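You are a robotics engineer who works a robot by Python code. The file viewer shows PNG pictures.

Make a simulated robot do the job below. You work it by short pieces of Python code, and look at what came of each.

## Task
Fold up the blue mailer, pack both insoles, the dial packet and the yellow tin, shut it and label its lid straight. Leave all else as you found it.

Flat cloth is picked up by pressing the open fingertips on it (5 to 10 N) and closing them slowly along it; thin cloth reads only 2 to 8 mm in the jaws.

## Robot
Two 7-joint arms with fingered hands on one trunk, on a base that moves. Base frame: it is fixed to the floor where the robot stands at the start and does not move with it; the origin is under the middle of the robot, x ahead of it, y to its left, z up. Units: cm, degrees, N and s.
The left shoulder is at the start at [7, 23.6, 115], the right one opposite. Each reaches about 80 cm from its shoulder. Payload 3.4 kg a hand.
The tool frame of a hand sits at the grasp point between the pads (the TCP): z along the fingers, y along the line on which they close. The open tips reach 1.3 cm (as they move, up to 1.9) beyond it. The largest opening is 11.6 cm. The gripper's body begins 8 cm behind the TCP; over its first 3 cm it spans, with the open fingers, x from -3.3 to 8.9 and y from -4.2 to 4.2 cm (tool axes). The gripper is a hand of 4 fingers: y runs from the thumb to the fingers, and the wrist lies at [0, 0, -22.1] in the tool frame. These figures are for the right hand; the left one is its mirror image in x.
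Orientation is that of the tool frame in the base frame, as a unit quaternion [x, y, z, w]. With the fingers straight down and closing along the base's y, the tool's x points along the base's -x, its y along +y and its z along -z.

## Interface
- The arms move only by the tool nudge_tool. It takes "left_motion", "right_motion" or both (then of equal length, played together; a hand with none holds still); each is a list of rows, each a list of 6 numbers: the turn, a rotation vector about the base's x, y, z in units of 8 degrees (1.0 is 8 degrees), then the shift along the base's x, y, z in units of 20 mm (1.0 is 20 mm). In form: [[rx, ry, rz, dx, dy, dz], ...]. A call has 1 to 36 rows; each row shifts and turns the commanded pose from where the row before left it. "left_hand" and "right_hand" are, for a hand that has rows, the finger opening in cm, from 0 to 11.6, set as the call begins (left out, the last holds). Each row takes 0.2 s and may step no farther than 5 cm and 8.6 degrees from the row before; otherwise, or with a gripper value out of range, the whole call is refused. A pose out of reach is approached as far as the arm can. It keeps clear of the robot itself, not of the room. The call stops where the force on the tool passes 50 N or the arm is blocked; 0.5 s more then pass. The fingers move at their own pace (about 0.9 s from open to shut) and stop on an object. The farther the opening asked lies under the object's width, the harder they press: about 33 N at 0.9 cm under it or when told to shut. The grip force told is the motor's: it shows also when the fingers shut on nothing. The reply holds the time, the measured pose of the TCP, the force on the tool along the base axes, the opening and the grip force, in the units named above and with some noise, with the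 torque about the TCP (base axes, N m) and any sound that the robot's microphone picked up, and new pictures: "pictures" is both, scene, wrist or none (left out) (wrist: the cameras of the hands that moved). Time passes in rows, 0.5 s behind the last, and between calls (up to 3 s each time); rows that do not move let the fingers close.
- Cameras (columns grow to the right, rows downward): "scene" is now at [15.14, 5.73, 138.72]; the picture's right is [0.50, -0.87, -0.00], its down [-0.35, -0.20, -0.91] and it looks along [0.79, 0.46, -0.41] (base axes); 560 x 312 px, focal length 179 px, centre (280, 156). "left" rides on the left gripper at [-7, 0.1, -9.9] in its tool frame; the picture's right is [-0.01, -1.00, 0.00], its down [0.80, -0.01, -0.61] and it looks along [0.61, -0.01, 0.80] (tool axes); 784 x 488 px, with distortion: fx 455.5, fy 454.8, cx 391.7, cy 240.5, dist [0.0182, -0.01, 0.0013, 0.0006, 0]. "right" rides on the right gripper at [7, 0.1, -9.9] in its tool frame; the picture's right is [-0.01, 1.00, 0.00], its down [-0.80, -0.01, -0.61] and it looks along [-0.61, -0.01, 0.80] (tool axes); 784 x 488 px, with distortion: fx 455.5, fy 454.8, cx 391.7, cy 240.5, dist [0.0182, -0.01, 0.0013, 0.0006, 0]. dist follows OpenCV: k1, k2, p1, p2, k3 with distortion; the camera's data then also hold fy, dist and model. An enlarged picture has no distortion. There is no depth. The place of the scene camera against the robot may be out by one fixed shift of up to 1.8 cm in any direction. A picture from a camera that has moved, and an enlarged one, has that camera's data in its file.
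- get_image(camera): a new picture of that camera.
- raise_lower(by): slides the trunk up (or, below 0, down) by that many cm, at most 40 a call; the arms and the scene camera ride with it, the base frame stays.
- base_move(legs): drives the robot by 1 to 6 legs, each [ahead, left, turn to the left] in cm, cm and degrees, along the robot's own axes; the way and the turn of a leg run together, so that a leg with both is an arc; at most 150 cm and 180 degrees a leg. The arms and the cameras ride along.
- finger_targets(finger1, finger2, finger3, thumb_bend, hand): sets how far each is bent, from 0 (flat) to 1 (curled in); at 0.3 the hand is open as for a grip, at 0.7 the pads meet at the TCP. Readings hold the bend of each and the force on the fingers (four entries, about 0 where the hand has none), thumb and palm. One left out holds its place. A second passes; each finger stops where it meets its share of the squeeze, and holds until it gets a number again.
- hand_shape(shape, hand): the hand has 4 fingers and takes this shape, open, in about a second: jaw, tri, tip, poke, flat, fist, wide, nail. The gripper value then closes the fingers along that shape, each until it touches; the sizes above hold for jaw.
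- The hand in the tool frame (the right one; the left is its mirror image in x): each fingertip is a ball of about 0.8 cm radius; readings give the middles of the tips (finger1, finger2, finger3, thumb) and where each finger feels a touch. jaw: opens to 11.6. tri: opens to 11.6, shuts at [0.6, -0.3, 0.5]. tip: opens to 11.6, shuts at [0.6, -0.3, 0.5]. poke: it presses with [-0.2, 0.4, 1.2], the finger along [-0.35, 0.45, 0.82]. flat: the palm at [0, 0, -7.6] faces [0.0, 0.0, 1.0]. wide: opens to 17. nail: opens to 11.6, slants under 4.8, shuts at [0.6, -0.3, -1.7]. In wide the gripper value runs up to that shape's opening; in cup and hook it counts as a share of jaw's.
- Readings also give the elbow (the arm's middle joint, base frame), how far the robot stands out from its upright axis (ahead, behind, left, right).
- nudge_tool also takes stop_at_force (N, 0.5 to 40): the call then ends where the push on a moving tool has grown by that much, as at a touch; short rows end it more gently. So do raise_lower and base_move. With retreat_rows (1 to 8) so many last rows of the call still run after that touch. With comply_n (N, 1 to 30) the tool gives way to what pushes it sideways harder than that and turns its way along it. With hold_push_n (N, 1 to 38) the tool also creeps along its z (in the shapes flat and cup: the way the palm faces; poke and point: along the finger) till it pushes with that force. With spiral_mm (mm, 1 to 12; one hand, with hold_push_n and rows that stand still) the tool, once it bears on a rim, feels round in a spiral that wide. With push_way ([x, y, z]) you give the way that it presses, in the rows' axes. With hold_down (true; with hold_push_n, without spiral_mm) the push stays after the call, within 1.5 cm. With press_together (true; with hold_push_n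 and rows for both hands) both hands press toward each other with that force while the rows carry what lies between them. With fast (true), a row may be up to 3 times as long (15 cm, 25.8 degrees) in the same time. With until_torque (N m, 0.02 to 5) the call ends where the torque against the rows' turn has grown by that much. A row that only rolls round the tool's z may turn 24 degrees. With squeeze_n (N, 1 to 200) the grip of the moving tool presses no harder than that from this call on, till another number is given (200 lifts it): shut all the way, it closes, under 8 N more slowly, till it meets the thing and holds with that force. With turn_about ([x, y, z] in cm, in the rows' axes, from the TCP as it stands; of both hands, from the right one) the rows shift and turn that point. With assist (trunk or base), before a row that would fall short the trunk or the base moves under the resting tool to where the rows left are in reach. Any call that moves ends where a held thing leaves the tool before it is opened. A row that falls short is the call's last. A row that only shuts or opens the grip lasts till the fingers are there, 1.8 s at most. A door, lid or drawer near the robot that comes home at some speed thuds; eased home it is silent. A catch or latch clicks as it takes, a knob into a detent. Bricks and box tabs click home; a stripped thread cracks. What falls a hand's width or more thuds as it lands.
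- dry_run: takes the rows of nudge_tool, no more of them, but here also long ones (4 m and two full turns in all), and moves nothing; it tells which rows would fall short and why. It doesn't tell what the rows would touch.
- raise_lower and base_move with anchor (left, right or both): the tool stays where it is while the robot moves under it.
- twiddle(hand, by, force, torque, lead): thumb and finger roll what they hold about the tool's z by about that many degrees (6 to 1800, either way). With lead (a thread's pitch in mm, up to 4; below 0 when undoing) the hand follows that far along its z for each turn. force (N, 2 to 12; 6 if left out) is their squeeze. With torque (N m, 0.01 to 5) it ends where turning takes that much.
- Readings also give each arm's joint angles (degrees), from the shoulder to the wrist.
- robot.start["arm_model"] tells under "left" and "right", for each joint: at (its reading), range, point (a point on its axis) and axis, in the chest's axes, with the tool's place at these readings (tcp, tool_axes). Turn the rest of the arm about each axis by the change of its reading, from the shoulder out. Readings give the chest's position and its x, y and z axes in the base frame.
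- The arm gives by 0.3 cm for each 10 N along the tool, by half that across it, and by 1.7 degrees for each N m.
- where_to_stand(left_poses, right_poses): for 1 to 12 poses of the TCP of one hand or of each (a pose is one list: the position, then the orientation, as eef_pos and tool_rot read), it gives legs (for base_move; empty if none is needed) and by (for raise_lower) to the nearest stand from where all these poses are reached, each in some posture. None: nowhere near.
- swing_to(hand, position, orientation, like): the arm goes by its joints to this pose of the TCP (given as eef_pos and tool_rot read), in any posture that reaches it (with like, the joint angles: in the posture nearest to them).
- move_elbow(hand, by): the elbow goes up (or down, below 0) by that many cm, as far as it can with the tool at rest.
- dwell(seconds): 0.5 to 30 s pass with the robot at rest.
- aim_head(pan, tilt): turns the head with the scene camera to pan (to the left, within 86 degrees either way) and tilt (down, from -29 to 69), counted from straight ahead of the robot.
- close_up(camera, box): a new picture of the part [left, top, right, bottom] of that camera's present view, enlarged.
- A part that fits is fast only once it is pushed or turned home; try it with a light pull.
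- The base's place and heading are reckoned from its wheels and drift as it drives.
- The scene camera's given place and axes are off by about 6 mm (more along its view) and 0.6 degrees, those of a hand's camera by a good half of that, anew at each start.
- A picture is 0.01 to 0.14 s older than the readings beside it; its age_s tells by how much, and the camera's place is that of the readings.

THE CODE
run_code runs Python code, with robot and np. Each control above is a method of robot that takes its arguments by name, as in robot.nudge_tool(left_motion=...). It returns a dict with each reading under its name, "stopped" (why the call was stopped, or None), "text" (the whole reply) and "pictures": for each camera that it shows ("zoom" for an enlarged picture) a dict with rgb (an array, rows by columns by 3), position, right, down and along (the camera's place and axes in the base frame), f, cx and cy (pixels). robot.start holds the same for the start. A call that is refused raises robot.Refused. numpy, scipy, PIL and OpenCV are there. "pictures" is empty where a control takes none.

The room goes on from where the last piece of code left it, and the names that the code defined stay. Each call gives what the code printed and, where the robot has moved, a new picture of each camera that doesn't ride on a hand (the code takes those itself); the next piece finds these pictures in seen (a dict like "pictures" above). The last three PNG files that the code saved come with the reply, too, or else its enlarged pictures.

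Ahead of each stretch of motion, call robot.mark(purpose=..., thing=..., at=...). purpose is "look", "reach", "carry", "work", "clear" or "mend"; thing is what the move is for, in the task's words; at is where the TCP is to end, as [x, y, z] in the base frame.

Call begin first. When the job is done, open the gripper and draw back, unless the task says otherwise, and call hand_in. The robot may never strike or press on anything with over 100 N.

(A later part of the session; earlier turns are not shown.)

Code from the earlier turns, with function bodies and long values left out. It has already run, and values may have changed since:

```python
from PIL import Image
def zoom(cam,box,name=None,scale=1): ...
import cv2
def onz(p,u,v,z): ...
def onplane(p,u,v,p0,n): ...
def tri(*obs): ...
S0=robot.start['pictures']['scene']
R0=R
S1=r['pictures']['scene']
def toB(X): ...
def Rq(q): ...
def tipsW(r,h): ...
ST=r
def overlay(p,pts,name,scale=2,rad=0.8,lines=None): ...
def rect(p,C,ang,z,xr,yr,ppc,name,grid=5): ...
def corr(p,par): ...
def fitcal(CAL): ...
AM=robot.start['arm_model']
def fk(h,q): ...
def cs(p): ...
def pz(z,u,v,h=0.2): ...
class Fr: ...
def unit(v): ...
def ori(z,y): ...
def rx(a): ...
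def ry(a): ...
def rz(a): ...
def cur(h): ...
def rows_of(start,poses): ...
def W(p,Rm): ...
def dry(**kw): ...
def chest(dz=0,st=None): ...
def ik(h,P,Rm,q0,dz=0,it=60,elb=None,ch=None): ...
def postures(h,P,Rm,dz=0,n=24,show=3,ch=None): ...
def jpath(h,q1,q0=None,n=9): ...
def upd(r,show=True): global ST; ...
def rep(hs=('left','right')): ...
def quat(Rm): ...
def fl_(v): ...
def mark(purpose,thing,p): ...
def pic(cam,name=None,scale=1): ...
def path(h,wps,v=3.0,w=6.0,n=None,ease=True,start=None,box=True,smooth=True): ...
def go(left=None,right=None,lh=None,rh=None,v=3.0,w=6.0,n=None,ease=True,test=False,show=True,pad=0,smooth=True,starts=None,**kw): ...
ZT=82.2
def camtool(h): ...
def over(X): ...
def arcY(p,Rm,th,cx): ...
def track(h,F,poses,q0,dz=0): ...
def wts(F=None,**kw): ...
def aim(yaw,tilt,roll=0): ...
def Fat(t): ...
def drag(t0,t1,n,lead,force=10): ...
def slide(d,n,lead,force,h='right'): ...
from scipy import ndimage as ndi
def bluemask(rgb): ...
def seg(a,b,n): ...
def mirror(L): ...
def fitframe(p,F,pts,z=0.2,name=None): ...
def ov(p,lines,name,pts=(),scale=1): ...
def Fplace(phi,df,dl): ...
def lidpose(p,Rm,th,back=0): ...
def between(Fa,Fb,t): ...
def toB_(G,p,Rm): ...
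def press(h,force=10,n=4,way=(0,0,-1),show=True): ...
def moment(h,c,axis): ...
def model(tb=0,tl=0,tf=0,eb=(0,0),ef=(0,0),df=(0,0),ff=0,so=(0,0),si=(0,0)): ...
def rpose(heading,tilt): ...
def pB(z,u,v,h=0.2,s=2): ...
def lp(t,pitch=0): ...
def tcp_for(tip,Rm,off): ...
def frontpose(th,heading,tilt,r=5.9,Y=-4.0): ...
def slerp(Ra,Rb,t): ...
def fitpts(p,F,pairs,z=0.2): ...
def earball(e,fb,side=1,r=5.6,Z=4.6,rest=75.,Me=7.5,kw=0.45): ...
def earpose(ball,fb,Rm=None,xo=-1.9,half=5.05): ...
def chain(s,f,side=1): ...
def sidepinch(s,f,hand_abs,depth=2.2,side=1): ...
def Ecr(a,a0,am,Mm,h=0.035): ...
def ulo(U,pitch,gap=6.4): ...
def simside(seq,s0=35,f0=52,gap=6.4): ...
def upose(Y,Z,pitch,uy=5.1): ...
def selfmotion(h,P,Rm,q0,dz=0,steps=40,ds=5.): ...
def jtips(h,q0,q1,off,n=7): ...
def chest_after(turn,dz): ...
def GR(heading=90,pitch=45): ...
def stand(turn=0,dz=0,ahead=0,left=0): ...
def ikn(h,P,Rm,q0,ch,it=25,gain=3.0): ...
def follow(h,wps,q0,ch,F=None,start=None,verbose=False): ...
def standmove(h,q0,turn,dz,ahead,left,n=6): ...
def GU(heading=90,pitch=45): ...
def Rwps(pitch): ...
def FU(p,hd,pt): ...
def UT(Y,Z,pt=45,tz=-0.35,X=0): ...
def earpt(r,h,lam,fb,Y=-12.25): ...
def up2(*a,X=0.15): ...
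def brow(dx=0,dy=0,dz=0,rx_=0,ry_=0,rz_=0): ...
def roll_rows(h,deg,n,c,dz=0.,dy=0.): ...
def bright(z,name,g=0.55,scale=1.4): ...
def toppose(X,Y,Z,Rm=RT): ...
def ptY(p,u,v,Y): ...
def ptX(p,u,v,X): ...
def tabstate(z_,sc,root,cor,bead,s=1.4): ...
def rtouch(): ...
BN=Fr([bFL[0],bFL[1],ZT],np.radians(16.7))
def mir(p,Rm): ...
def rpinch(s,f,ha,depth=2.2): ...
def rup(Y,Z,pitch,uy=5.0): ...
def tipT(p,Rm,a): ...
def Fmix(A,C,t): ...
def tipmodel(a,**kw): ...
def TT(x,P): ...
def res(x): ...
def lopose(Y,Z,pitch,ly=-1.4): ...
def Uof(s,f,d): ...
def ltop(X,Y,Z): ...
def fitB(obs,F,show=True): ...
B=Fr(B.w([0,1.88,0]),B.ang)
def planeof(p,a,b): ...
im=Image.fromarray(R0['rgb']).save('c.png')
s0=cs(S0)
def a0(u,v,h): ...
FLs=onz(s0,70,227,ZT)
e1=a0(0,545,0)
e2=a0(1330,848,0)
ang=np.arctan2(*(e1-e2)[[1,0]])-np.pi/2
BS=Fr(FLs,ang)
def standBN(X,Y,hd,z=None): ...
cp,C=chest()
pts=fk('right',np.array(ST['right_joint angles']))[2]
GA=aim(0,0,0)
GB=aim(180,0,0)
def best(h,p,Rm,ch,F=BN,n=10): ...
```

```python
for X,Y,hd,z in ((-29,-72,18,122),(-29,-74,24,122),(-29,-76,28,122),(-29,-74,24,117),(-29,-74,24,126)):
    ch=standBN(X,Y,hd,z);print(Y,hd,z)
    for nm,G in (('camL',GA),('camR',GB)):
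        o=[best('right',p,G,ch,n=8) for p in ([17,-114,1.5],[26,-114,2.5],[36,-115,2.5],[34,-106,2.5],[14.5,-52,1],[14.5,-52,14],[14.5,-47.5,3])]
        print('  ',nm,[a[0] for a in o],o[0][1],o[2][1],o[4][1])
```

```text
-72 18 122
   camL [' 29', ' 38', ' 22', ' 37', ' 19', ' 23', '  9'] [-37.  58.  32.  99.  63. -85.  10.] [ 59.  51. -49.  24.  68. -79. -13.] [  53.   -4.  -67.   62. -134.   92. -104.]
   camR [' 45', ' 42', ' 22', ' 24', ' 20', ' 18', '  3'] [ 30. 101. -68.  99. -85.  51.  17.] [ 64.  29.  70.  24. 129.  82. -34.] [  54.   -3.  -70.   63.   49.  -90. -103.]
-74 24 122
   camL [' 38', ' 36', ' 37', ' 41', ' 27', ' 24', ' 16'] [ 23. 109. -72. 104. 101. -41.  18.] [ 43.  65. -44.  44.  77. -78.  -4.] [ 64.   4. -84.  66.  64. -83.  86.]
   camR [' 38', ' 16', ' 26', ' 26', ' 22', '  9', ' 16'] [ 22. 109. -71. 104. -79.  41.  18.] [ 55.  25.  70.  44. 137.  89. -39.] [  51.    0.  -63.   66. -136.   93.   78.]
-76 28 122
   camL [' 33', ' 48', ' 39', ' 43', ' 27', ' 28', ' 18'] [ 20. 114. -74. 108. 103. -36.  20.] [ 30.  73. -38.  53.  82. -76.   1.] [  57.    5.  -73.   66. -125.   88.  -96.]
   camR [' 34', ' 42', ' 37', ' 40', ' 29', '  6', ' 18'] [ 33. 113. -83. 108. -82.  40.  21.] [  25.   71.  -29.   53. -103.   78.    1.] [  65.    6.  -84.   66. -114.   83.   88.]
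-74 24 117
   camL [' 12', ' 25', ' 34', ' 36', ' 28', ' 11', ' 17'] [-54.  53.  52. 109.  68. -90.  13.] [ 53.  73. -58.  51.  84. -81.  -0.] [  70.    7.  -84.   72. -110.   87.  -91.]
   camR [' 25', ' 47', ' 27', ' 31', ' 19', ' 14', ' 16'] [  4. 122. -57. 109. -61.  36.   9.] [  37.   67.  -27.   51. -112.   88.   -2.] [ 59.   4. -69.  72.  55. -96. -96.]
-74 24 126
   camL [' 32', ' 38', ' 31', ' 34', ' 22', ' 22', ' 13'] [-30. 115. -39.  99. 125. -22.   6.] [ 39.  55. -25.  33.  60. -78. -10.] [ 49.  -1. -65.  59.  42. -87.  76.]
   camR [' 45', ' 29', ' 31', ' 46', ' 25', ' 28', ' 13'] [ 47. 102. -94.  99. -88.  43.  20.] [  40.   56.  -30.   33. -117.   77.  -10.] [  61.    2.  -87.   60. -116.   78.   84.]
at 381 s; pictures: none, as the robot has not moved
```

```python
q0=np.array(ST['right_joint angles']);P,Rm=cur('right');p0=BN.b(P);R0b=BN.R.T@Rm
ch0=chest()
def rel(X,Y,hd):
    x,y,h0=ST['robot x, y, heading'];T=BN.w([X,Y,0]);d=rz(h0).T@(T-np.array([x,y,ZT]));return d[0],d[1],np.degrees(BN.ang)+hd-h0
def before(p,Rb,X,Y,hd):
    """BN pose now that becomes (p,Rb) after the drive"""
    x,y,h0=ST['robot x, y, heading'];o=BN.b([x,y,ZT]);h=h0-np.degrees(BN.ang);Q=rz(h-hd)
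    return o+Q@(np.array(p,float)-[X,Y,0]),Q@Rb
for X,Y,hd,z in ((-29.5,-75,26,128.8),(-29.5,-75,26,124)):
    print(rel(X,Y,hd))
    pb,Rb=before([26,-113,17],GA,X,Y,hd)
    q,e,m=follow('right',[(p0+[-2.2,-31,0],R0b),(p0+[-2.2,-33,10],R0b),(pb,Rb)],q0,ch0,BN,verbose=True)
    ch=standBN(X,Y,hd,z);st=(BN.w([26,-113,17+z-128.8]),BN.wR(GA))
    wp=[]
    for g in ([26,-114,2.5],[17,-114,1.5],[36,-115,2.5],[34,-106,2.5]):
        wp+=[(np.array(g,float),GA),(np.array([g[0]-4,g[1]+5,12.]),GA),(np.array([14.5,-66,14.]),GA),(np.array([14.5,-53,12.]),GA),(np.array([15,-52,1.5]),GA),(np.array([14.5,-54,13.]),GA),(np.array([18,-100,13.]),GA)]
    q,e,m=follow('right',wp,q,ch,BN,start=st,verbose=True);print(e,m)
```

```text
(np.float64(-6.472026030311659), np.float64(-53.26952839388801), np.float64(20.200000000000003))
     [ 14.2 -65.    2.7] [  51.   80.  -89.   77.  116.  -55. -102.] err 0.0 m 48 elbow [-10. -70.  42.]
     [ 14.2 -67.   12.7] [ 58.  91. -81.  85. 113. -68. -97.] err 0.0 m 47 elbow [-14. -71.  46.]
     [ 10.5 -76.2  17. ] [ 51. 102. -72.  93.  97. -70.  16.] err 0.0 m 45 elbow [-18. -71.  49.]
     [  26.  -114.     2.5] [ 42.  87. -82.  76.  99. -50.  11.] err 0.0 m 60 elbow [   2. -116.   44.]
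     [  22. -109.   12.] [ 45. 104. -76. 104.  93. -59.  27.] err 0.0 m 40 elbow [  -2. -118.   50.]
     [ 14.5 -66.   14. ] [ 66.  38. -81. 105.  70. -89.  93.] err 0.0 m 26 elbow [ 13. -96.  37.]
     [ 14.5 -53.   12. ] [ 73.  10. -89.  73.  74. -83.  90.] err 0.0 m 32 elbow [ 12. -83.  39.]
     [ 15.  -52.    1.5] [ 64.   0. -94.  52.  71. -71.  82.] err 0.0 m 23 elbow [  8. -80.  34.]
     [ 14.5 -54.   13. ] [ 75.  12. -91.  77.  77. -83.  92.] err 0.0 m 32 elbow [ 13. -84.  40.]
     [  18. -100.   13.] [ 69. 101. -94. 121.  80. -67.  48.] err 0.0 m 23 elbow [  -3. -119.   47.]
     [  17.  -114.     1.5] [  53.   99. -104.   96.   91.  -39.   21.] err 0.0 m 43 elbow [  -2. -118.   47.]
     [  13. -109.   12.] [ 51. 118. -90. 123.  86. -52.  33.] err 0.0 m 21 elbow [  -9. -119.   53.]
     [ 14.5 -66.   14. ] [ 68.  38. -84. 105.  72. -88.  93.] err 0.0 m 27 elbow [ 13. -96.  38.]
     [ 14.5 -53.   12. ] [ 74.  10. -91.  73.  76. -82.  90.] err 0.0 m 33 elbow [ 12. -83.  39.]
     [ 15.  -52.    1.5] [ 64.   0. -95.  52.  72. -71.  82.] err 0.0 m 23 elbow [  8. -80.  34.]
     [ 14.5 -54.   13. ] [ 76.  12. -91.  77.  77. -83.  92.] err 0.0 m 32 elbow [ 13. -84.  40.]
     [  18. -100.   13.] [ 70. 101. -94. 121.  80. -67.  48.] err 0.0 m 23 elbow [  -3. -119.   47.]
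     [  36.  -115.     2.5] [ 57.  58. -88.  24. 109. -64. -13.] err 0.0 m 22 elbow [  10. -106.   37.]
     [  32. -110.   12.] [ 67.  85. -87.  75.  93. -70.  16.] err 0.0 m 45 elbow [   4. -115.   45.]
     [ 14.5 -66.   14. ] [ 74.  38. -90. 105.  75. -84.  94.] err 0.0 m 31 elbow [ 14. -96.  40.]
     [ 14.5 -53.   12. ] [ 76.  10. -94.  73.  78. -80.  91.] err 0.0 m 33 elbow [ 12. -83.  40.]
     [ 15.  -52.    1.5] [ 65.   0. -97.  52.  74. -70.  82.] err 0.0 m 23 elbow [  8. -80.  35.]
     [ 14.5 -54.   13. ] [ 77.  12. -93.  77.  78. -82.  92.] err 0.0 m 33 elbow [ 13. -84.  40.]
     [  18. -100.   13.] [ 70. 102. -95. 121.  80. -67.  48.] err 0.0 m 23 elbow [  -3. -119.   47.]
     [  34.  -106.     2.5] [ 60.  68. -92.  59.  97. -59.  15.] err 0.0 m 55 elbow [   8. -110.   40.]
     [  30. -101.   12.] [ 68.  83. -88.  90.  87. -71.  33.] err 0.0 m 44 elbow [   5. -114.   44.]
     [ 14.5 -66.   14. ] [ 75.  38. -91. 105.  75. -83.  94.] err 0.0 m 32 elbow [ 14. -96.  40.]
     [ 14.5 -53.   12. ] [ 76.  10. -94.  73.  79. -80.  91.] err 0.0 m 33 elbow [ 12. -83.  40.]
     [ 15.  -52.    1.5] [ 65.   0. -97.  52.  74. -70.  82.] err 0.0 m 23 elbow [  8. -80.  35.]
     [ 14.5 -54.   13. ] [ 77.  12. -93.  77.  79. -82.  92.] err 0.0 m 33 elbow [ 13. -84.  40.]
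     [  18. -100.   13.] [ 70. 102. -95. 121.  80. -67.  48.] err 0.0 m 23 elbow [  -3. -119.   47.]
1.0727403496664534e-13 11.519796318596178
(np.float64(-6.472026030311659), np.float64(-53.26952839388801), np.float64(20.200000000000003))
     [ 14.2 -65.    2.7] [  51.   80.  -89.   77.  116.  -55. -102.] err 0.0 m 48 elbow [-10. -70.  42.]
     [ 14.2 -67.   12.7] [ 58.  91. -81.  85. 113. -68. -97.] err 0.0 m 47 elbow [-14. -71.  46.]
     [ 10.5 -76.2  17. ] [ 51. 102. -72.  93.  97. -70.  16.] err 0.0 m 45 elbow [-18. -71.  49.]
     [  26.  -114.     2.5] [ 45.  93. -79.  83.  98. -56.  13.] err 0.0 m 54 elbow [   1. -117.   41.]
     [  22. -109.   12.] [ 48. 108. -72. 107.  95. -66.  26.] err 0.0 m 37 elbow [  -4. -119.   46.]
     [ 14.5 -66.   14. ] [ 73.  39. -81. 108.  77. -92.  94.] err 0.0 m 23 elbow [ 14. -96.  36.]
     [ 14.5 -53.   12. ] [ 81.  11. -91.  77.  82. -85.  92.] err 0.0 m 30 elbow [ 13. -83.  37.]
     [ 15.  -52.    1.5] [ 71.   4. -97.  61.  77. -74.  86.] err 0.0 m 27 elbow [ 10. -81.  33.]
     [ 14.5 -54.   13. ] [ 83.  13. -93.  80.  84. -84.  93.] err 0.0 m 31 elbow [ 13. -84.  38.]
     [  18. -100.   13.] [ 80. 105. -94. 125.  84. -77.  46.] err 0.0 m 19 elbow [  -5. -119.   42.]
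     [  17.  -114.     1.5] [  63.  107. -105.  103.   89.  -49.   21.] err 0.0 m 40 elbow [  -5. -119.   44.]
     [  13. -109.   12.] [ 61. 124. -88. 127.  90. -62.  29.] err 0.0 m 17 elbow [ -12. -120.   48.]
     [ 14.5 -66.   14. ] [ 77.  39. -85. 108.  79. -90.  95.] err 0.0 m 25 elbow [ 14. -96.  37.]
     [ 14.5 -53.   12. ] [ 82.  11. -93.  77.  83. -84.  92.] err 0.0 m 31 elbow [ 13. -83.  38.]
     [ 15.  -52.    1.5] [ 72.   4. -98.  61.  78. -74.  86.] err 0.0 m 27 elbow [ 10. -81.  33.]
     [ 14.5 -54.   13. ] [ 84.  13. -94.  80.  85. -84.  93.] err 0.0 m 31 elbow [ 13. -84.  39.]
     [  18. -100.   13.] [ 80. 105. -95. 125.  84. -77.  46.] err 0.0 m 19 elbow [  -5. -119.   42.]
     [  36.  -115.     2.5] [ 65.  69. -93.  41. 105. -66.  -4.] err 0.0 m 39 elbow [   8. -110.   36.]
     [  32. -110.   12.] [ 75.  88. -88.  79.  92. -77.  17.] err 0.0 m 38 elbow [   3. -116.   41.]
     [ 14.5 -66.   14. ] [ 82.  39. -91. 108.  82. -86.  96.] err 0.0 m 29 elbow [ 15. -96.  39.]
     [ 14.5 -53.   12. ] [ 84.  11. -96.  77.  86. -82.  93.] err 0.0 m 33 elbow [ 13. -83.  39.]
     [ 15.  -52.    1.5] [  73.    4. -100.   61.   80.  -73.   87.] err 0.0 m 27 elbow [ 11. -81.  33.]
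     [ 14.5 -54.   13. ] [ 85.  13. -95.  80.  86. -83.  93.] err 0.0 m 32 elbow [ 13. -84.  39.]
     [  18. -100.   13.] [ 80. 105. -95. 125.  84. -77.  46.] err 0.0 m 19 elbow [  -5. -119.   42.]
     [  34.  -106.     2.5] [ 68.  74. -95.  67.  95. -64.  18.] err 0.0 m 51 elbow [   7. -112.   38.]
     [  30. -101.   12.] [ 76.  85. -88.  93.  88. -78.  34.] err 0.0 m 37 elbow [   4. -115.   41.]
     [ 14.5 -66.   14. ] [ 83.  39. -92. 108.  83. -85.  96.] err 0.0 m 30 elbow [ 15. -96.  39.]
     [ 14.5 -53.   12. ] [ 84.  11. -96.  77.  86. -82.  93.] err 0.0 m 33 elbow [ 13. -83.  39.]
     [ 15.  -52.    1.5] [  73.    4. -100.   61.   80.  -72.   87.] err 0.0 m 27 elbow [ 11. -81.  33.]
     [ 14.5 -54.   13. ] [ 85.  13. -95.  80.  86. -83.  93.] err 0.0 m 32 elbow [ 13. -84.  39.]
     [  18. -100.   13.] [ 81. 105. -95. 125.  84. -77.  46.] err 0.0 m 19 elbow [  -5. -119.   42.]
1.0330636484572692e-13 7.849821542783417
at 381 s; pictures: none, as the robot has not moved
```

```python
P,Rm=cur('right');p=B.b(P);Rb=B.R.T@Rm
dB=B.R.T@BN.R@np.array([-2.2,-31,0])
mark('carry','blue mailer',p+dB)
go(right=[(p+dB+[0,0,0.05],Rb)],v=2.6);rtouch()
B=Fr(B.w(dB),B.ang)
pr=pic('right','r.png')
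```

```text
t 384.2 stopped: None | chest z 129.08
left tcp [-4.19  6.56 15.77] z [ 0.   -0.31 -0.95] y [ 0.   -0.95  0.31] F [ 0.   -0.73  0.3 ] gap 11.53 grip 0.1 ff [0.0, 0.0, 0.0, 0.1, 0.0, 0.0] q [ 50.  31. -63. 107.  68. -87. -31.]
right tcp [ -1.78 -44.08   2.78] z [ 0.    0.32 -0.95] y [-0.    0.95  0.32] F [-0.74  2.18  2.9 ] gap 1.11 grip 15.0 ff [9.0, 11.2, 10.6, 0.1, 8.4, 0.0] q [  56.   80.  -95.   77.  117.  -53. -102.]
   > right_touch: [[1.83, 1.16, 0.12], [-1.86, 1.33, 0.12], [-1.76, 0.15, 0.19], [1.88, 0.11, 0.33]]
   > right joints allow a turn about the tool's z of: [270.0, -70.0]
[([-3.72, -42.45, 3.04], [0.1, -0.51, -0.0]), ([0.11, -42.38, 3.06], [-0.04, -0.41, 0.04]), ([0.14, -44.29, 2.61], [-0.16, 0.42, 0.04]), ([-3.64, -44.36, 2.51], [-0.02, 0.48, -0.01])]
at 384 s; pictures: scene, r.png
```

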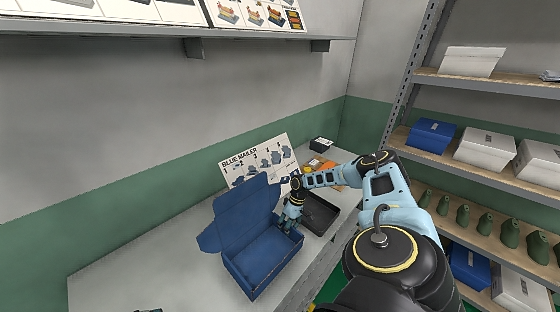

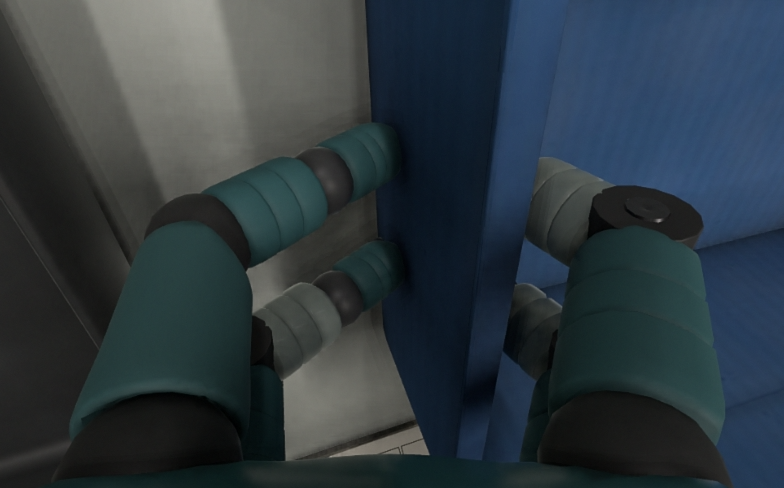

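```python
P,Rm=cur('right');p0=BN.b(P);R0b=BN.R.T@Rm
pb,Rb_=before([26,-113,17],GA,-29.5,-75,26)
def toB(p,Rm,F=BN): return B.b(F.w(np.array(p,float))),B.R.T@F.wR(Rm)
wps=[toB(p0+[0,-0.4,4],R0b),toB(p0+[-0.3,-1.5,9],R0b),toB(pb,Rb_)]
mark('clear','blue mailer',wps[-1][0])
rows=[[0.]*6]*2+rows_of(cur('right'),path('right',wps,3.0,7.0))
print(len(rows))
upd(robot.nudge_tool(right_motion=rows,right_hand=4.6))
z=zoom('scene',[185,150,345,310],'z.png',2)
```

```text
25
t 390.6 stopped: None | chest z 128.56
left tcp [-2.48 37.58 15.76] z [ 0.   -0.31 -0.95] y [ 0.   -0.95  0.31] F [0.53 0.78 0.  ] gap 11.53 grip 0.0 ff [0.1, 0.0, 0.0, 0.0, 0.0, 0.1] q [ 50.  31. -63. 108.  68. -87. -31.]
right tcp [ -3.41 -23.99  16.93] z [-0.  0. -1.] y [ 0.94 -0.33 -0.01] F [-0.14  0.25  0.4 ] gap 4.63 grip 0.0 ff [0.0, 0.1, 0.0, 0.1, 0.0, 0.0] q [ 62. 102. -80.  93.  95. -73.  17.]
   > right joints allow a turn about the tool's z of: [150.0, -190.0]
at 391 s; pictures: scene, z.png
```

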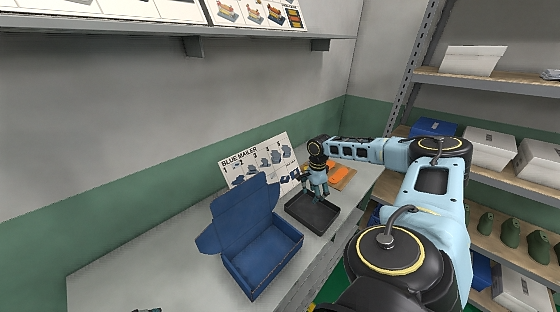

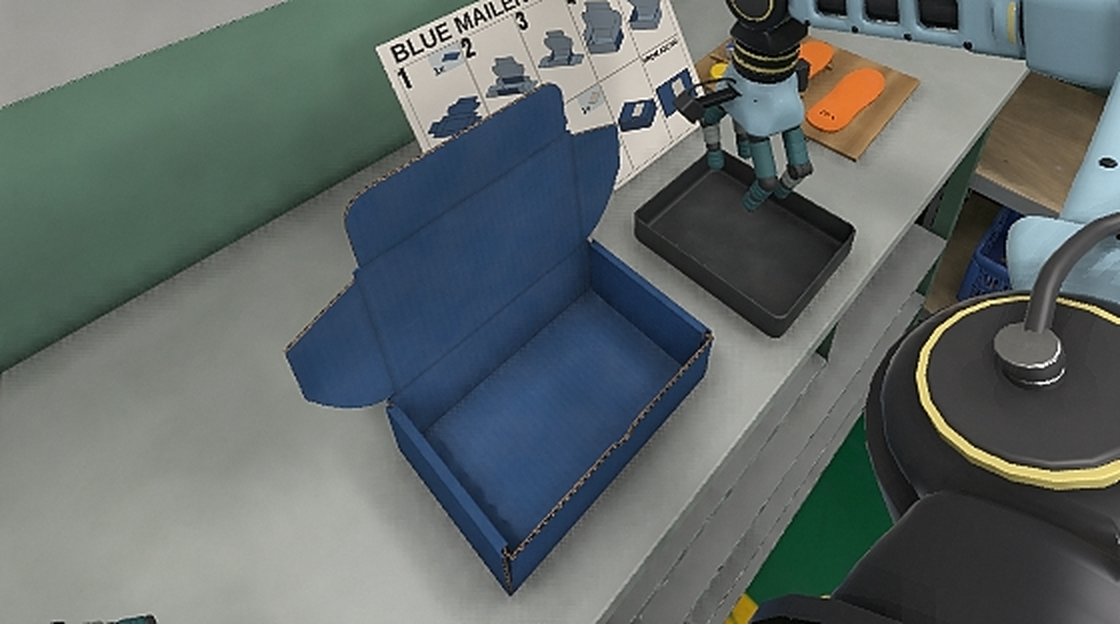

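```python
def leg(X,Y,hd):
    a,l,t=rel(X,Y,hd);k=1 if abs(t)<1e-3 else np.radians(t/2)/np.sin(np.radians(t/2))
    v=rz(-t/2)@np.array([a,l,0])*k
    return [float(v[0]),float(v[1]),float(t)]
lg=leg(-29.5,-75,26);print(lg)
robot.mark(purpose='reach',thing='insole',at=fl_(BN.w([26,-113,17])))
upd(robot.base_move(legs=[lg]))
print(ST['robot x, y, heading'],BN.b(ST['robot x, y, heading'][:2]+[ZT]))
r=robot.aim_head(pan=-38,tilt=52);upd(r,False);ps=r['pictures']['scene']
Image.fromarray(ps['rgb']).resize((1120,624),Image.LANCZOS).save('s.png')
pr=pic('right','r.png')
```

```text
[-15.795108928978118, -51.575738326168405, 20.200000000000003]
t 394.4 stopped: None | chest z 128.5
left tcp [-7.63 -2.66 15.71] z [ 0.11 -0.29 -0.95] y [ 0.33 -0.89  0.31] F [-0.26 -0.55  0.  ] gap 11.53 grip 0.0 ff [0.0, 0.0, 0.0, 0.1, 0.0, 0.0] q [ 50.  31. -63. 108.  68. -88. -31.]
right tcp [ 12.37 -60.85  16.86] z [-0.01  0.   -1.  ] y [ 1.    0.01 -0.01] F [ 0.81  0.29 -0.1 ] gap 4.63 grip 0.0 ff [0.0, 0.1, 0.1, 0.0, 0.1, 0.0] q [ 62. 102. -80.  93.  95. -73.  17.]
[13.95, 27.25, 42.1] [-29.06 -74.94   0.  ]
at 396 s; pictures: scene, s.png, r.png
```

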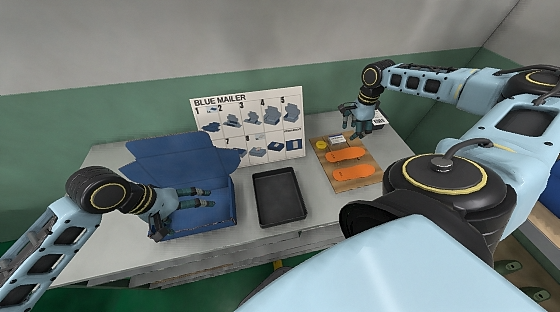

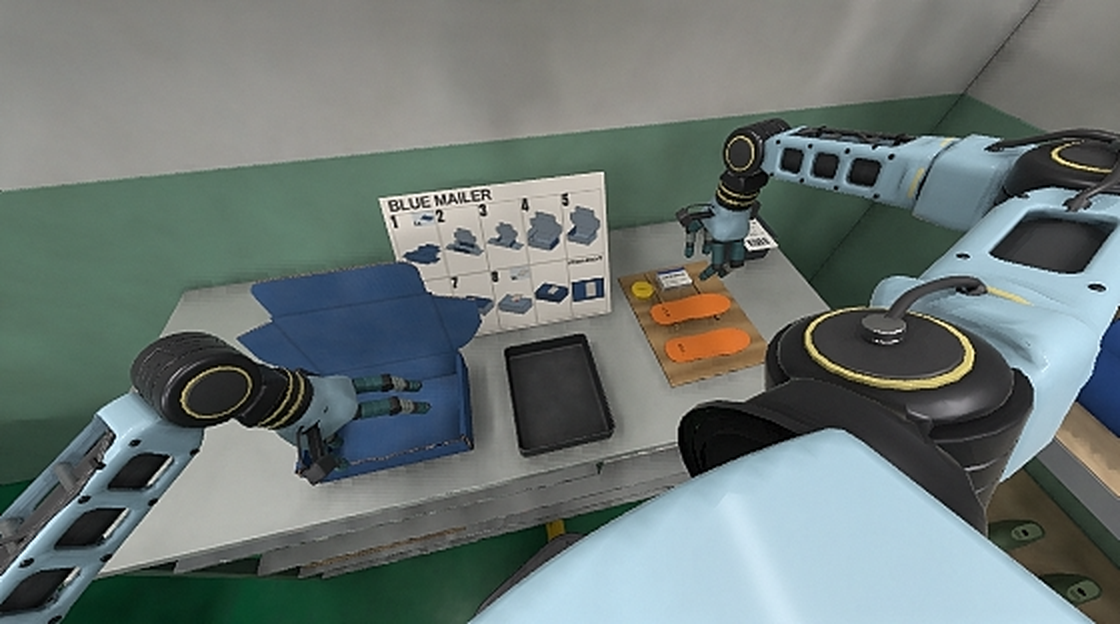

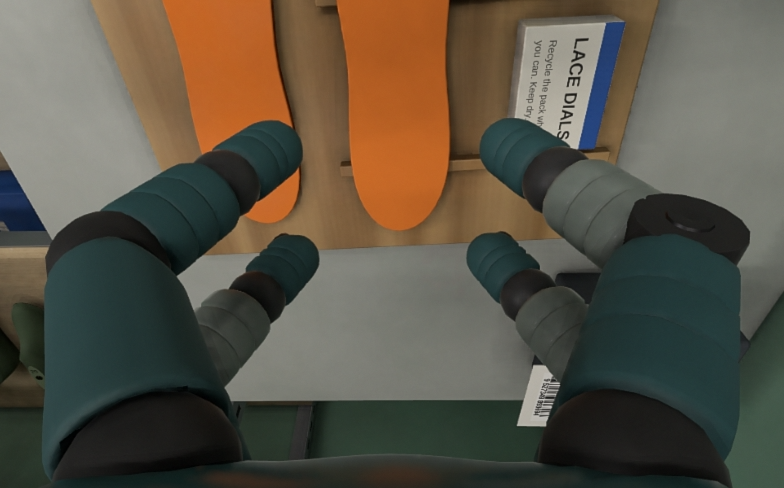

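```python
zg=zoom('scene',[300,122,400,198],'z1.png',2)
zr1=zoom('right',[300,0,660,260],'z2.png',1.4)
zr2=zoom('right',[140,0,420,260],'z3.png',1.4)
print(BN.b(zg['position']),BN.b(pr['position']))
```

```text
[-15.75 -74.61  64.96] [  26.08 -106.04   26.82]
at 396 s; pictures: z1.png, z2.png, z3.png
```

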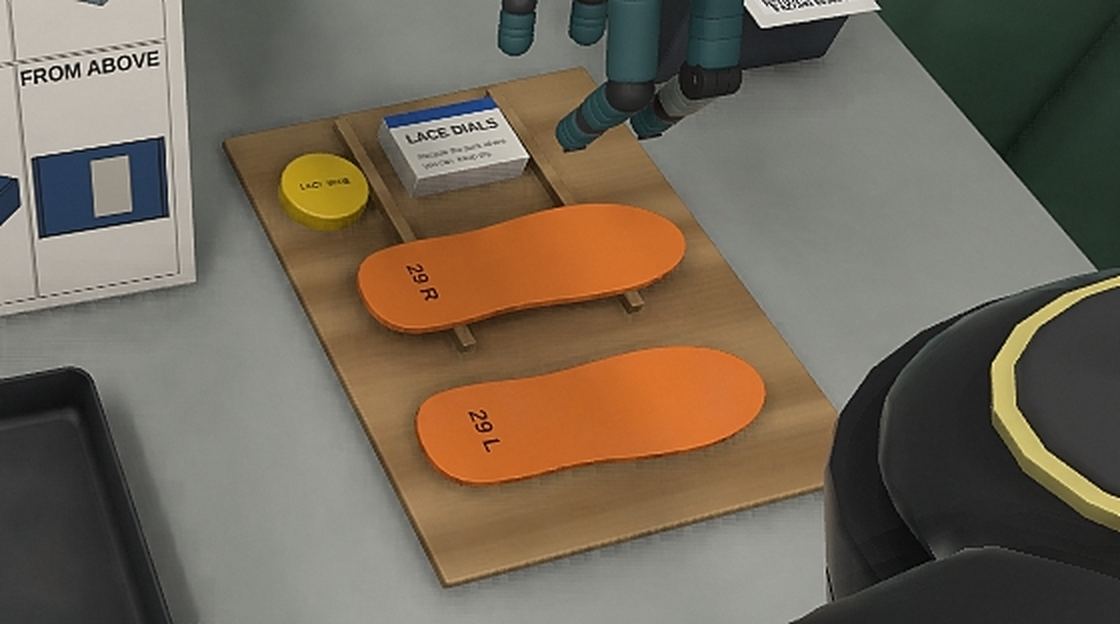

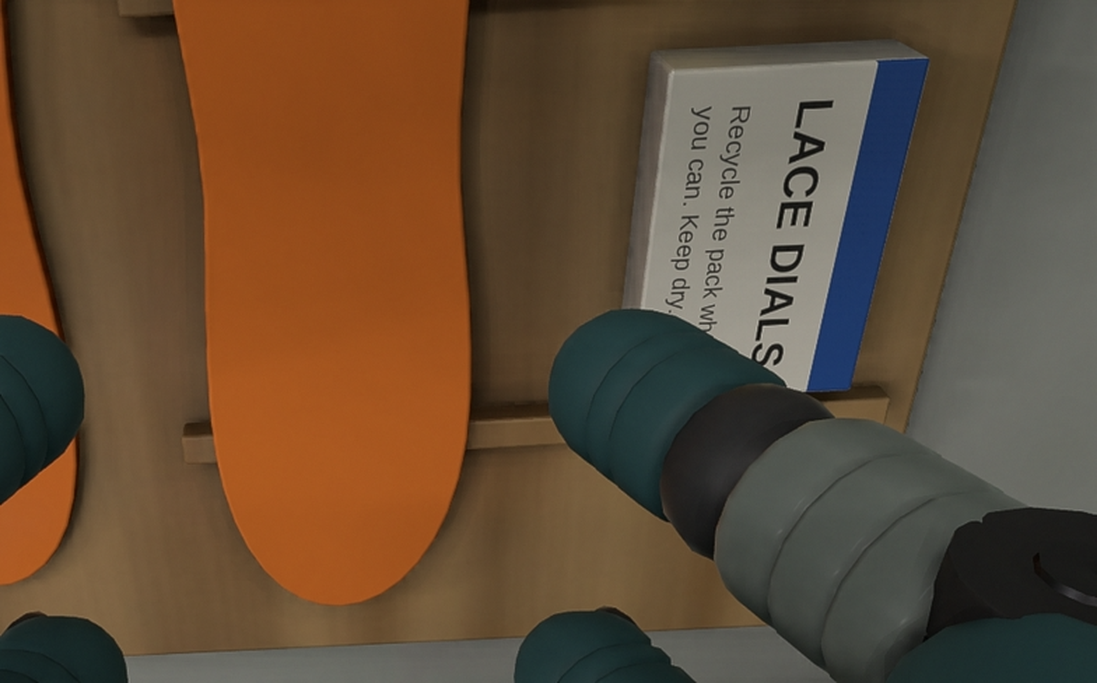

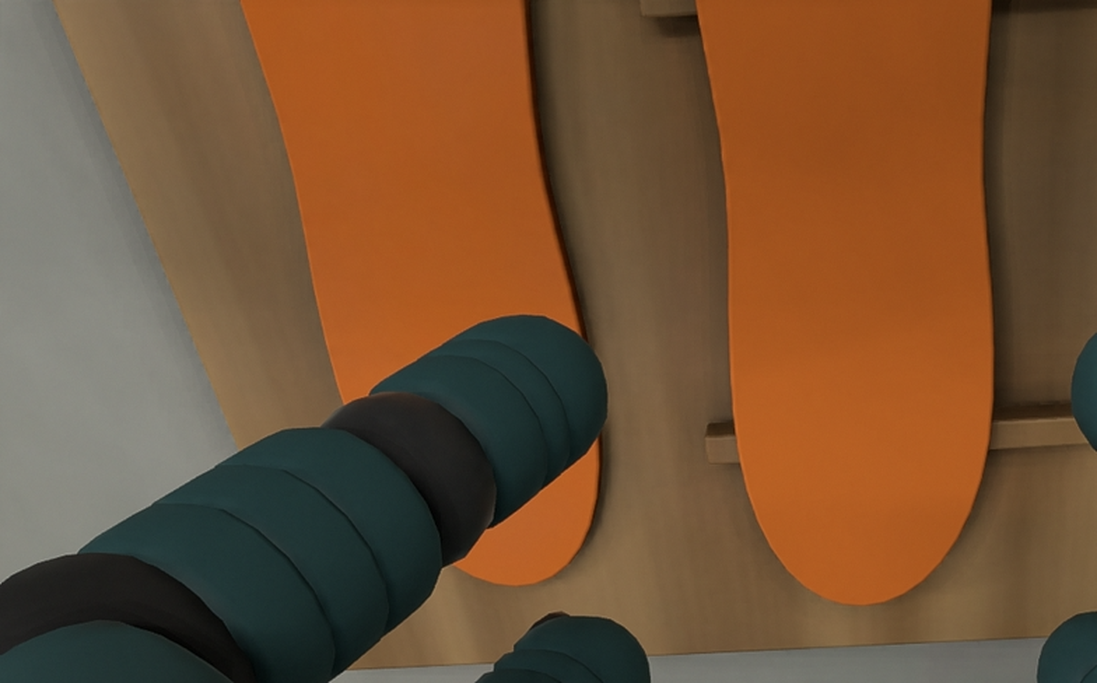

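```python
zc=cs(zg)
def T2(a,b):
    X,e=tri((zc,a[0]/2,a[1]/2),(zr1,b[0]/1.4,b[1]/1.4));return BN.b(X).round(2),e
print('packet top FL',T2((415,181),(674,70)),'bottom FL',T2((412,195),(650,52)))
print('packet top BL',T2((383,118),(929,58)),'top BR',T2((492,97),(850,388)))
print('rail R front end',T2((634,307),(184,447)),'rail R back',T2((491,90),(889,408)),'rail L front',T2((466,346),(119,5)))
def orange(rgb):
    a=rgb.astype(float);return (a[...,0]>a[...,1]*1.55)&(a[...,0]>a[...,2]*2.6)&(a[...,0]>100)
def outline(p,mask,h,F=BN,minA=500):
    cs_,_=cv2.findContours(mask.astype(np.uint8),cv2.RETR_EXTERNAL,cv2.CHAIN_APPROX_NONE);out=[]
    for c in cs_:
        if cv2.contourArea(c)>minA: out.append(np.array([F.b(onz(p,u+.5,v+.5,ZT+h)) for u,v in c[::2,0]]))
    return out
def widths(o,ys):
    s=''
    for y in ys:
        k=o[np.abs(o[:,1]-y)<0.2]
        if len(k): s+='\n   Y %.0f: X %.2f..%.2f w %.2f c %.2f'%(y,k[:,0].min(),k[:,0].max(),np.ptp(k[:,0]),(k[:,0].min()+k[:,0].max())/2)
    return s
for nm,p in (('scene',zc),('hand',pr)):
    for h in (1.0,1.7):
        for o in outline(p,ndi.binary_opening(orange(p['rgb'])),h,minA=1500):
            print(nm,h,'Y',o[:,1].min().round(2),o[:,1].max().round(2),widths(o,(-109,-111,-113,-115,-117,-119)))
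```

```text
packet top FL (array([  32.53, -111.24,    2.67]), [0.1, 0.1]) bottom FL (array([  32.22, -111.11,    1.84]), [0.08, 0.08])
packet top BL (array([  36.93, -110.93,    3.34]), [0.13, 0.13]) top BR (array([  36.74, -117.23,    4.  ]), [0.07, 0.07])
rail R front end (array([  22.52, -119.85,    1.43]), [0.05, 0.05]) rail R back (array([  38.23, -118.2 ,    2.92]), [0.03, 0.03]) rail L front (array([  22.1 , -110.22,    1.25]), [0.15, 0.15])
scene 1.0 Y -124.54 -105.32 
   Y -109: X 14.04..20.00 w 5.96 c 17.02
   Y -111: X 14.09..19.83 w 5.75 c 16.96
   Y -113: X 14.13..19.79 w 5.66 c 16.96
   Y -115: X 13.98..19.86 w 5.87 c 16.92
   Y -117: X 14.03..19.97 w 5.94 c 17.00
   Y -119: X 13.75..20.09 w 6.34 c 16.92
scene 1.0 Y -125.42 -105.98 
   Y -109: X 23.59..29.51 w 5.92 c 26.55
   Y -111: X 23.80..29.67 w 5.87 c 26.74
   Y -113: X 24.11..29.70 w 5.60 c 26.91
   Y -115: X 23.95..29.82 w 5.88 c 26.89
   Y -117: X 23.87..30.04 w 6.18 c 26.95
   Y -119: X 23.75..30.21 w 6.46 c 26.98
scene 1.7 Y -124.0 -104.99 
   Y -109: X 13.69..19.55 w 5.87 c 16.62
   Y -111: X 13.73..19.46 w 5.73 c 16.60
   Y -113: X 13.78..19.30 w 5.53 c 16.54
   Y -115: X 13.57..19.49 w 5.92 c 16.53
   Y -117: X 13.51..19.60 w 6.10 c 16.55
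   Y -119: X 13.44..19.72 w 6.28 c 16.58
scene 1.7 Y -124.87 -105.64 
   Y -109: X 23.14..29.09 w 5.96 c 26.11
   Y -111: X 23.31..29.07 w 5.76 c 26.19
   Y -113: X 23.53..29.10 w 5.58 c 26.32
   Y -115: X 23.49..29.41 w 5.91 c 26.45
   Y -117: X 23.33..29.58 w 6.24 c 26.45
   Y -119: X 23.34..29.75 w 6.40 c 26.55
hand 1.0 Y -124.83 -110.34 
   Y -111: X 23.10..28.72 w 5.62 c 25.91
   Y -113: X 23.29..28.74 w 5.45 c 26.01
   Y -115: X 23.31..28.91 w 5.60 c 26.11
   Y -117: X 23.18..29.22 w 6.04 c 26.20
   Y -119: X 23.16..29.34 w 6.17 c 26.25
hand 1.0 Y -118.72 -110.25 
   Y -111: X 14.22..19.65 w 5.42 c 16.94
   Y -113: X 14.28..19.52 w 5.24 c 16.90
   Y -115: X 14.11..19.65 w 5.53 c 16.88
   Y -117: X 13.95..19.80 w 5.85 c 16.88
hand 1.7 Y -124.32 -110.22 
   Y -111: X 23.20..28.66 w 5.46 c 25.93
   Y -113: X 23.36..28.68 w 5.32 c 26.02
   Y -115: X 23.37..28.91 w 5.54 c 26.14
   Y -117: X 23.24..29.15 w 5.91 c 26.19
   Y -119: X 23.22..29.22 w 6.00 c 26.22
hand 1.7 Y -118.38 -110.14 
   Y -111: X 14.55..19.80 w 5.26 c 17.18
   Y -113: X 14.59..19.72 w 5.13 c 17.15
   Y -115: X 14.41..19.84 w 5.44 c 17.12
   Y -117: X 14.27..16.98 w 2.71 c 15.63
at 396 s; pictures: none, as the robot has not moved
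```

```python
o,n=planeof(zr1,(125/1.4,656/1.4),(765/1.4,628/1.4))
for uv in ((585,67),(700,222),(835,410)): print('board right edge',BN.b(onplane(zc,uv[0]/2,uv[1]/2,o,n)).round(2))
o,n=planeof(zr1,(1018/1.4,0),(905/1.4,430/1.4))
for uv in ((585,67),(400,103),(222,137)): print('board back edge',BN.b(onplane(zc,uv[0]/2,uv[1]/2,o,n)).round(2))
o,n=planeof(zr2,(55/1.4,0),(238/1.4,447/1.4))
for uv in ((445,585),(820,488)): print('board front edge',BN.b(onplane(zc,uv[0]/2,uv[1]/2,o,n)).round(2))
o,n=planeof(pr,(235,401),(520,400))
for uv in ((880,12),(1090,268)): print('bench right edge',BN.b(onplane(zc,uv[0]/2,uv[1]/2,o,n)).round(2))
print('bench right edge on ZT',BN.b(onz(pr,235,401,ZT)).round(2),BN.b(onz(pr,520,400,ZT)).round(2),BN.b(onz(zc,440,6,ZT)).round(2),BN.b(onz(zc,545,134,ZT)).round(2))
print('bench front',BN.b(onz(pr,0,150,ZT)).round(2),BN.b(onz(pr,52,238,ZT)).round(2))
pc=cs(ps)
for uv in ((100,575),(400,508),(680,445)): print('front',BN.b(onz(pc,uv[0]/2,uv[1]/2,ZT)).round(2))
zb=zoom('scene',[312,128,360,166],'z4.png',2)
```

```text
board right edge [  30.62 -117.27   12.15]
board right edge [  19.69 -117.59   12.42]
board right edge [  10.51 -120.52    9.23]
board back edge [  39.28 -125.      2.43]
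board back edge [  38.6  -112.71    2.63]
board back edge [  37.9  -101.4     2.94]
board front edge [   9.84 -103.89    0.24]
board front edge [  10.82 -124.45    0.27]
bench right edge [  45.67 -152.54   -3.92]
bench right edge [  21.53 -149.44   -1.81]
bench right edge on ZT [   9.55 -146.73    0.  ] [  38.21 -146.63    0.  ] [  42.14 -148.15    0.  ] [  20.5  -147.42    0.  ]
bench front [   0.54 -118.91    0.  ] [   0.6  -126.01    0.  ]
front [ -0.46 -10.43   0.  ]
front [ -0.76 -52.62   0.  ]
front [  -1.02 -100.82    0.  ]
at 396 s; pictures: z4.png
```

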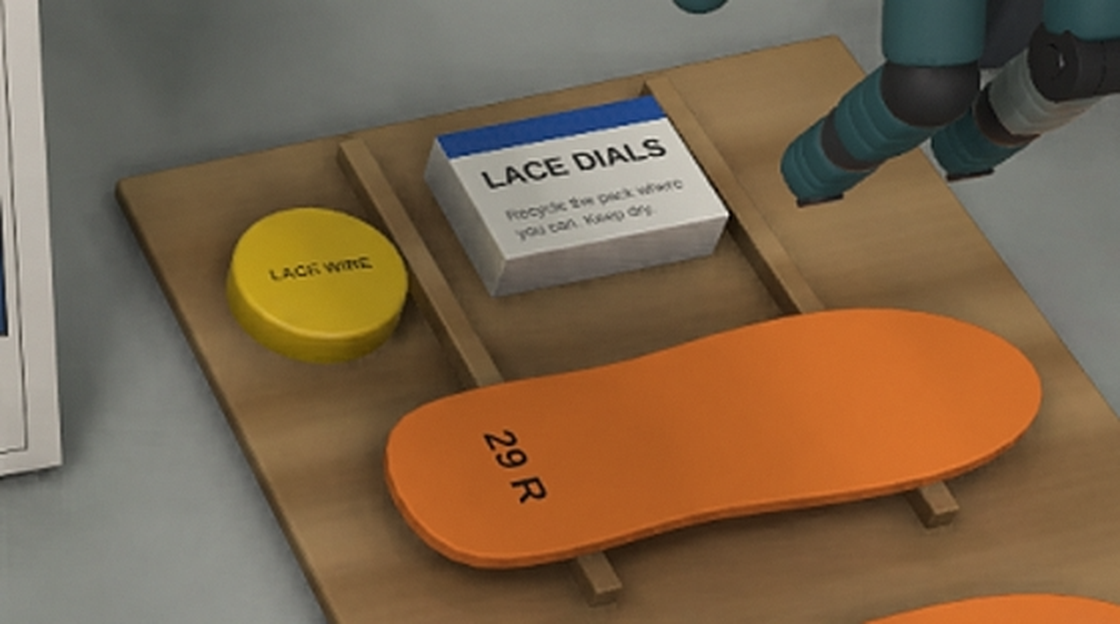

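```python
def goN(left=None,right=None,**kw):
    return go(left=None if left is None else [toB(*x) for x in left],right=None if right is None else [toB(*x) for x in right],**kw)
def markN(purpose,thing,p): robot.mark(purpose=purpose,thing=thing,at=fl_(np.round(BN.w(np.array(p,float)),1)))
def curN(h):
    P,Rm=cur(h);return BN.b(P),BN.R.T@Rm
def nrow(dx=0,dy=0,dz=0): return [0.,0.,0.]+fl_(BN.R@np.array([dx,dy,dz])/2)
def st(h='right'):
    p,Rm=curN(h);print('t',ST['clock'],ST['stopped'],h,'BN',p.round(2),'z',Rm[:,2].round(3),'F',(np.array(ST[h+'_force'])@BN.R).round(1),'gap',ST[h+'_finger_gap'],'grip',ST[h+'_grasp_force'],'ff',ST[h+'_finger forces'],'q',np.round(ST[h+'_joint angles']))
    print('   tips',BN.b(tipsW(ST,h)).round(2).tolist(),[l for l in ST['text'].split('\n') if 'heard' in l or 'touch' in l])
pL,RL=curN('left')
G1=aim(2,0,0)
markN('reach','right insole',[26.1,-114.5,1.5])
goN(left=[(pL+rz(26)@[-2,12,4],RL),(pL+rz(26)@[-4,28,6],RL)],right=[([26.1,-114.5,4.2],G1)],rh=7.4,show=False)
st();st('left')
pr=pic('right','r.png');zg=zoom('scene',[300,122,400,198],'z1.png',2)
```

```text
t 398.6 None right BN [  26.   -114.36    4.23] z [ 0.  0. -1.] F [-0.2  0.4 -0.6] gap 7.25 grip 0.3 ff [0.0, 0.0, 0.1, 0.0, 0.0, 0.1] q [ 52.  90. -90.  78.  99. -53.  10.]
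   tips [[30.46, -112.2, 3.79], [30.54, -116.06, 3.7], [21.63, -116.42, 3.69], [21.49, -112.61, 3.86]] []
t 398.6 None left BN [ -9.12 -31.04  21.68] z [ 0.1  -0.29 -0.95] F [ 0.1 -1.  -0.4] gap 11.53 grip 0.1 ff [0.0, 0.0, 0.1, 0.0, 0.0, 0.0] q [ 36.  88. -42. 120. 102. -78. -68.]
   tips [[-8.84, -37.52, 23.2], [-5.2, -36.51, 23.25], [-9.33, -24.62, 19.11], [-12.81, -25.81, 19.2]] []
at 399 s; pictures: scene, r.png, z1.png
```

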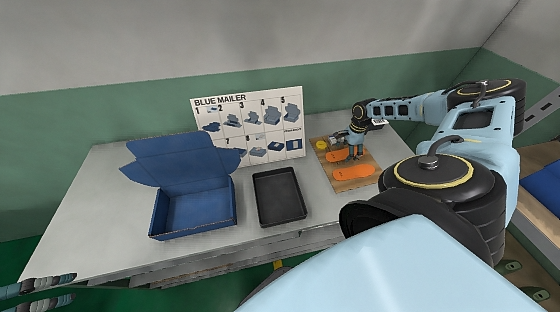

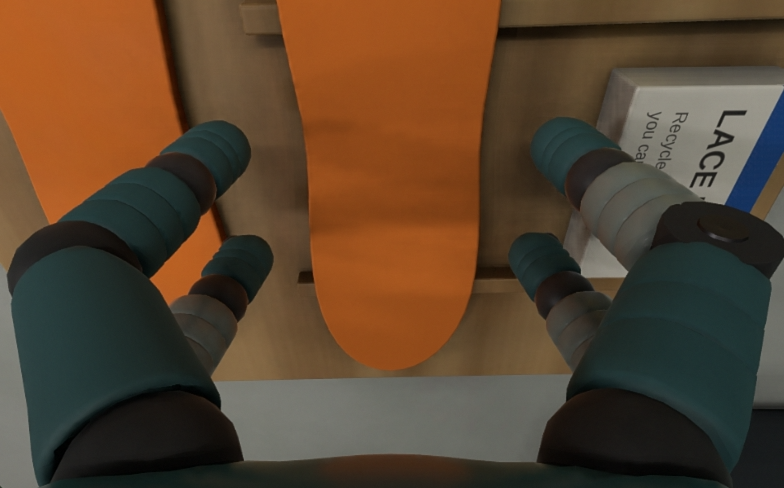

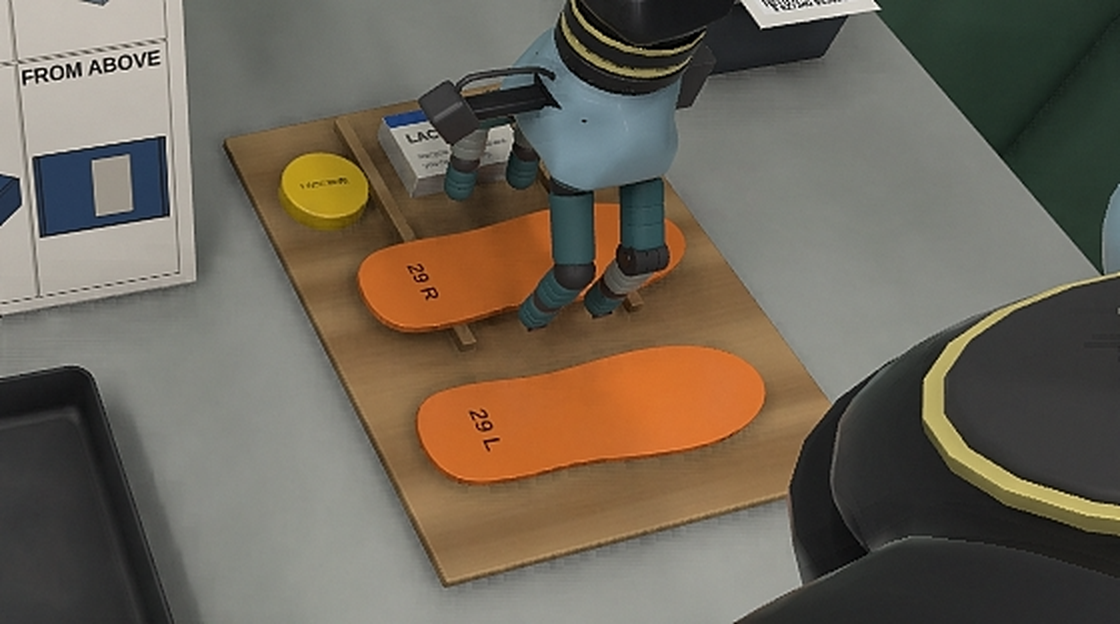

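```python
for h in (1.2,1.5,1.8):
    for o in outline(pr,ndi.binary_opening(orange(pr['rgb'])),h,minA=20000):
        if o[:,0].mean()>23: print(h,'Y',o[:,1].min().round(2),widths(o,(-111,-113,-115,-117,-119)))
def T3(a,b):
    X,e=tri((pr,*a),(zr1,b[0]/1.4,b[1]/1.4));return BN.b(X).round(2),e
print('packet top FL',T3((636,86),(674,70)),'bottom',T3((612,68),(650,52)),'rail L end',T3((244,34),(121,15)),'rail R',T3((299,295),(186,462)))
zb=zoom('scene',[115,120,265,250],'z.png',2);zbc=cs(zb)
ov(zbc,model(tb=86,tl=0,tf=86,eb=(90,90),ef=(90,90),so=(90,90),si=(180,180)),'zo.png',scale=2)
```

```text
1.2 Y -124.49 
   Y -111: X 23.14..28.68 w 5.55 c 25.91
   Y -113: X 23.36..28.71 w 5.35 c 26.03
   Y -115: X 23.34..28.92 w 5.59 c 26.13
   Y -117: X 23.21..29.16 w 5.96 c 26.18
   Y -119: X 23.19..29.26 w 6.06 c 26.23
1.5 Y -124.09 
   Y -111: X 23.20..28.62 w 5.42 c 25.91
   Y -113: X 23.42..28.64 w 5.22 c 26.03
   Y -115: X 23.40..28.87 w 5.48 c 26.13
   Y -117: X 23.25..29.12 w 5.88 c 26.18
   Y -119: X 23.24..29.17 w 5.92 c 26.21
1.8 Y -123.69 
   Y -111: X 23.28..28.55 w 5.27 c 25.91
   Y -113: X 23.49..28.58 w 5.09 c 26.03
   Y -115: X 23.45..28.83 w 5.38 c 26.14
   Y -117: X 23.31..29.04 w 5.73 c 26.18
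   Y -119: X 23.31..29.09 w 5.78 c 26.20
packet top FL (array([  32.95, -111.63,    0.95]), [0.07, 0.07]) bottom (array([  32.76, -111.56,   -0.42]), [0.09, 0.09]) rail L end (array([  21.9 , -110.58,    0.52]), [0.08, 0.08]) rail R (array([  22.31, -120.94,    0.09]), [0.05, 0.05])
at 399 s; pictures: z.png, zo.png
```

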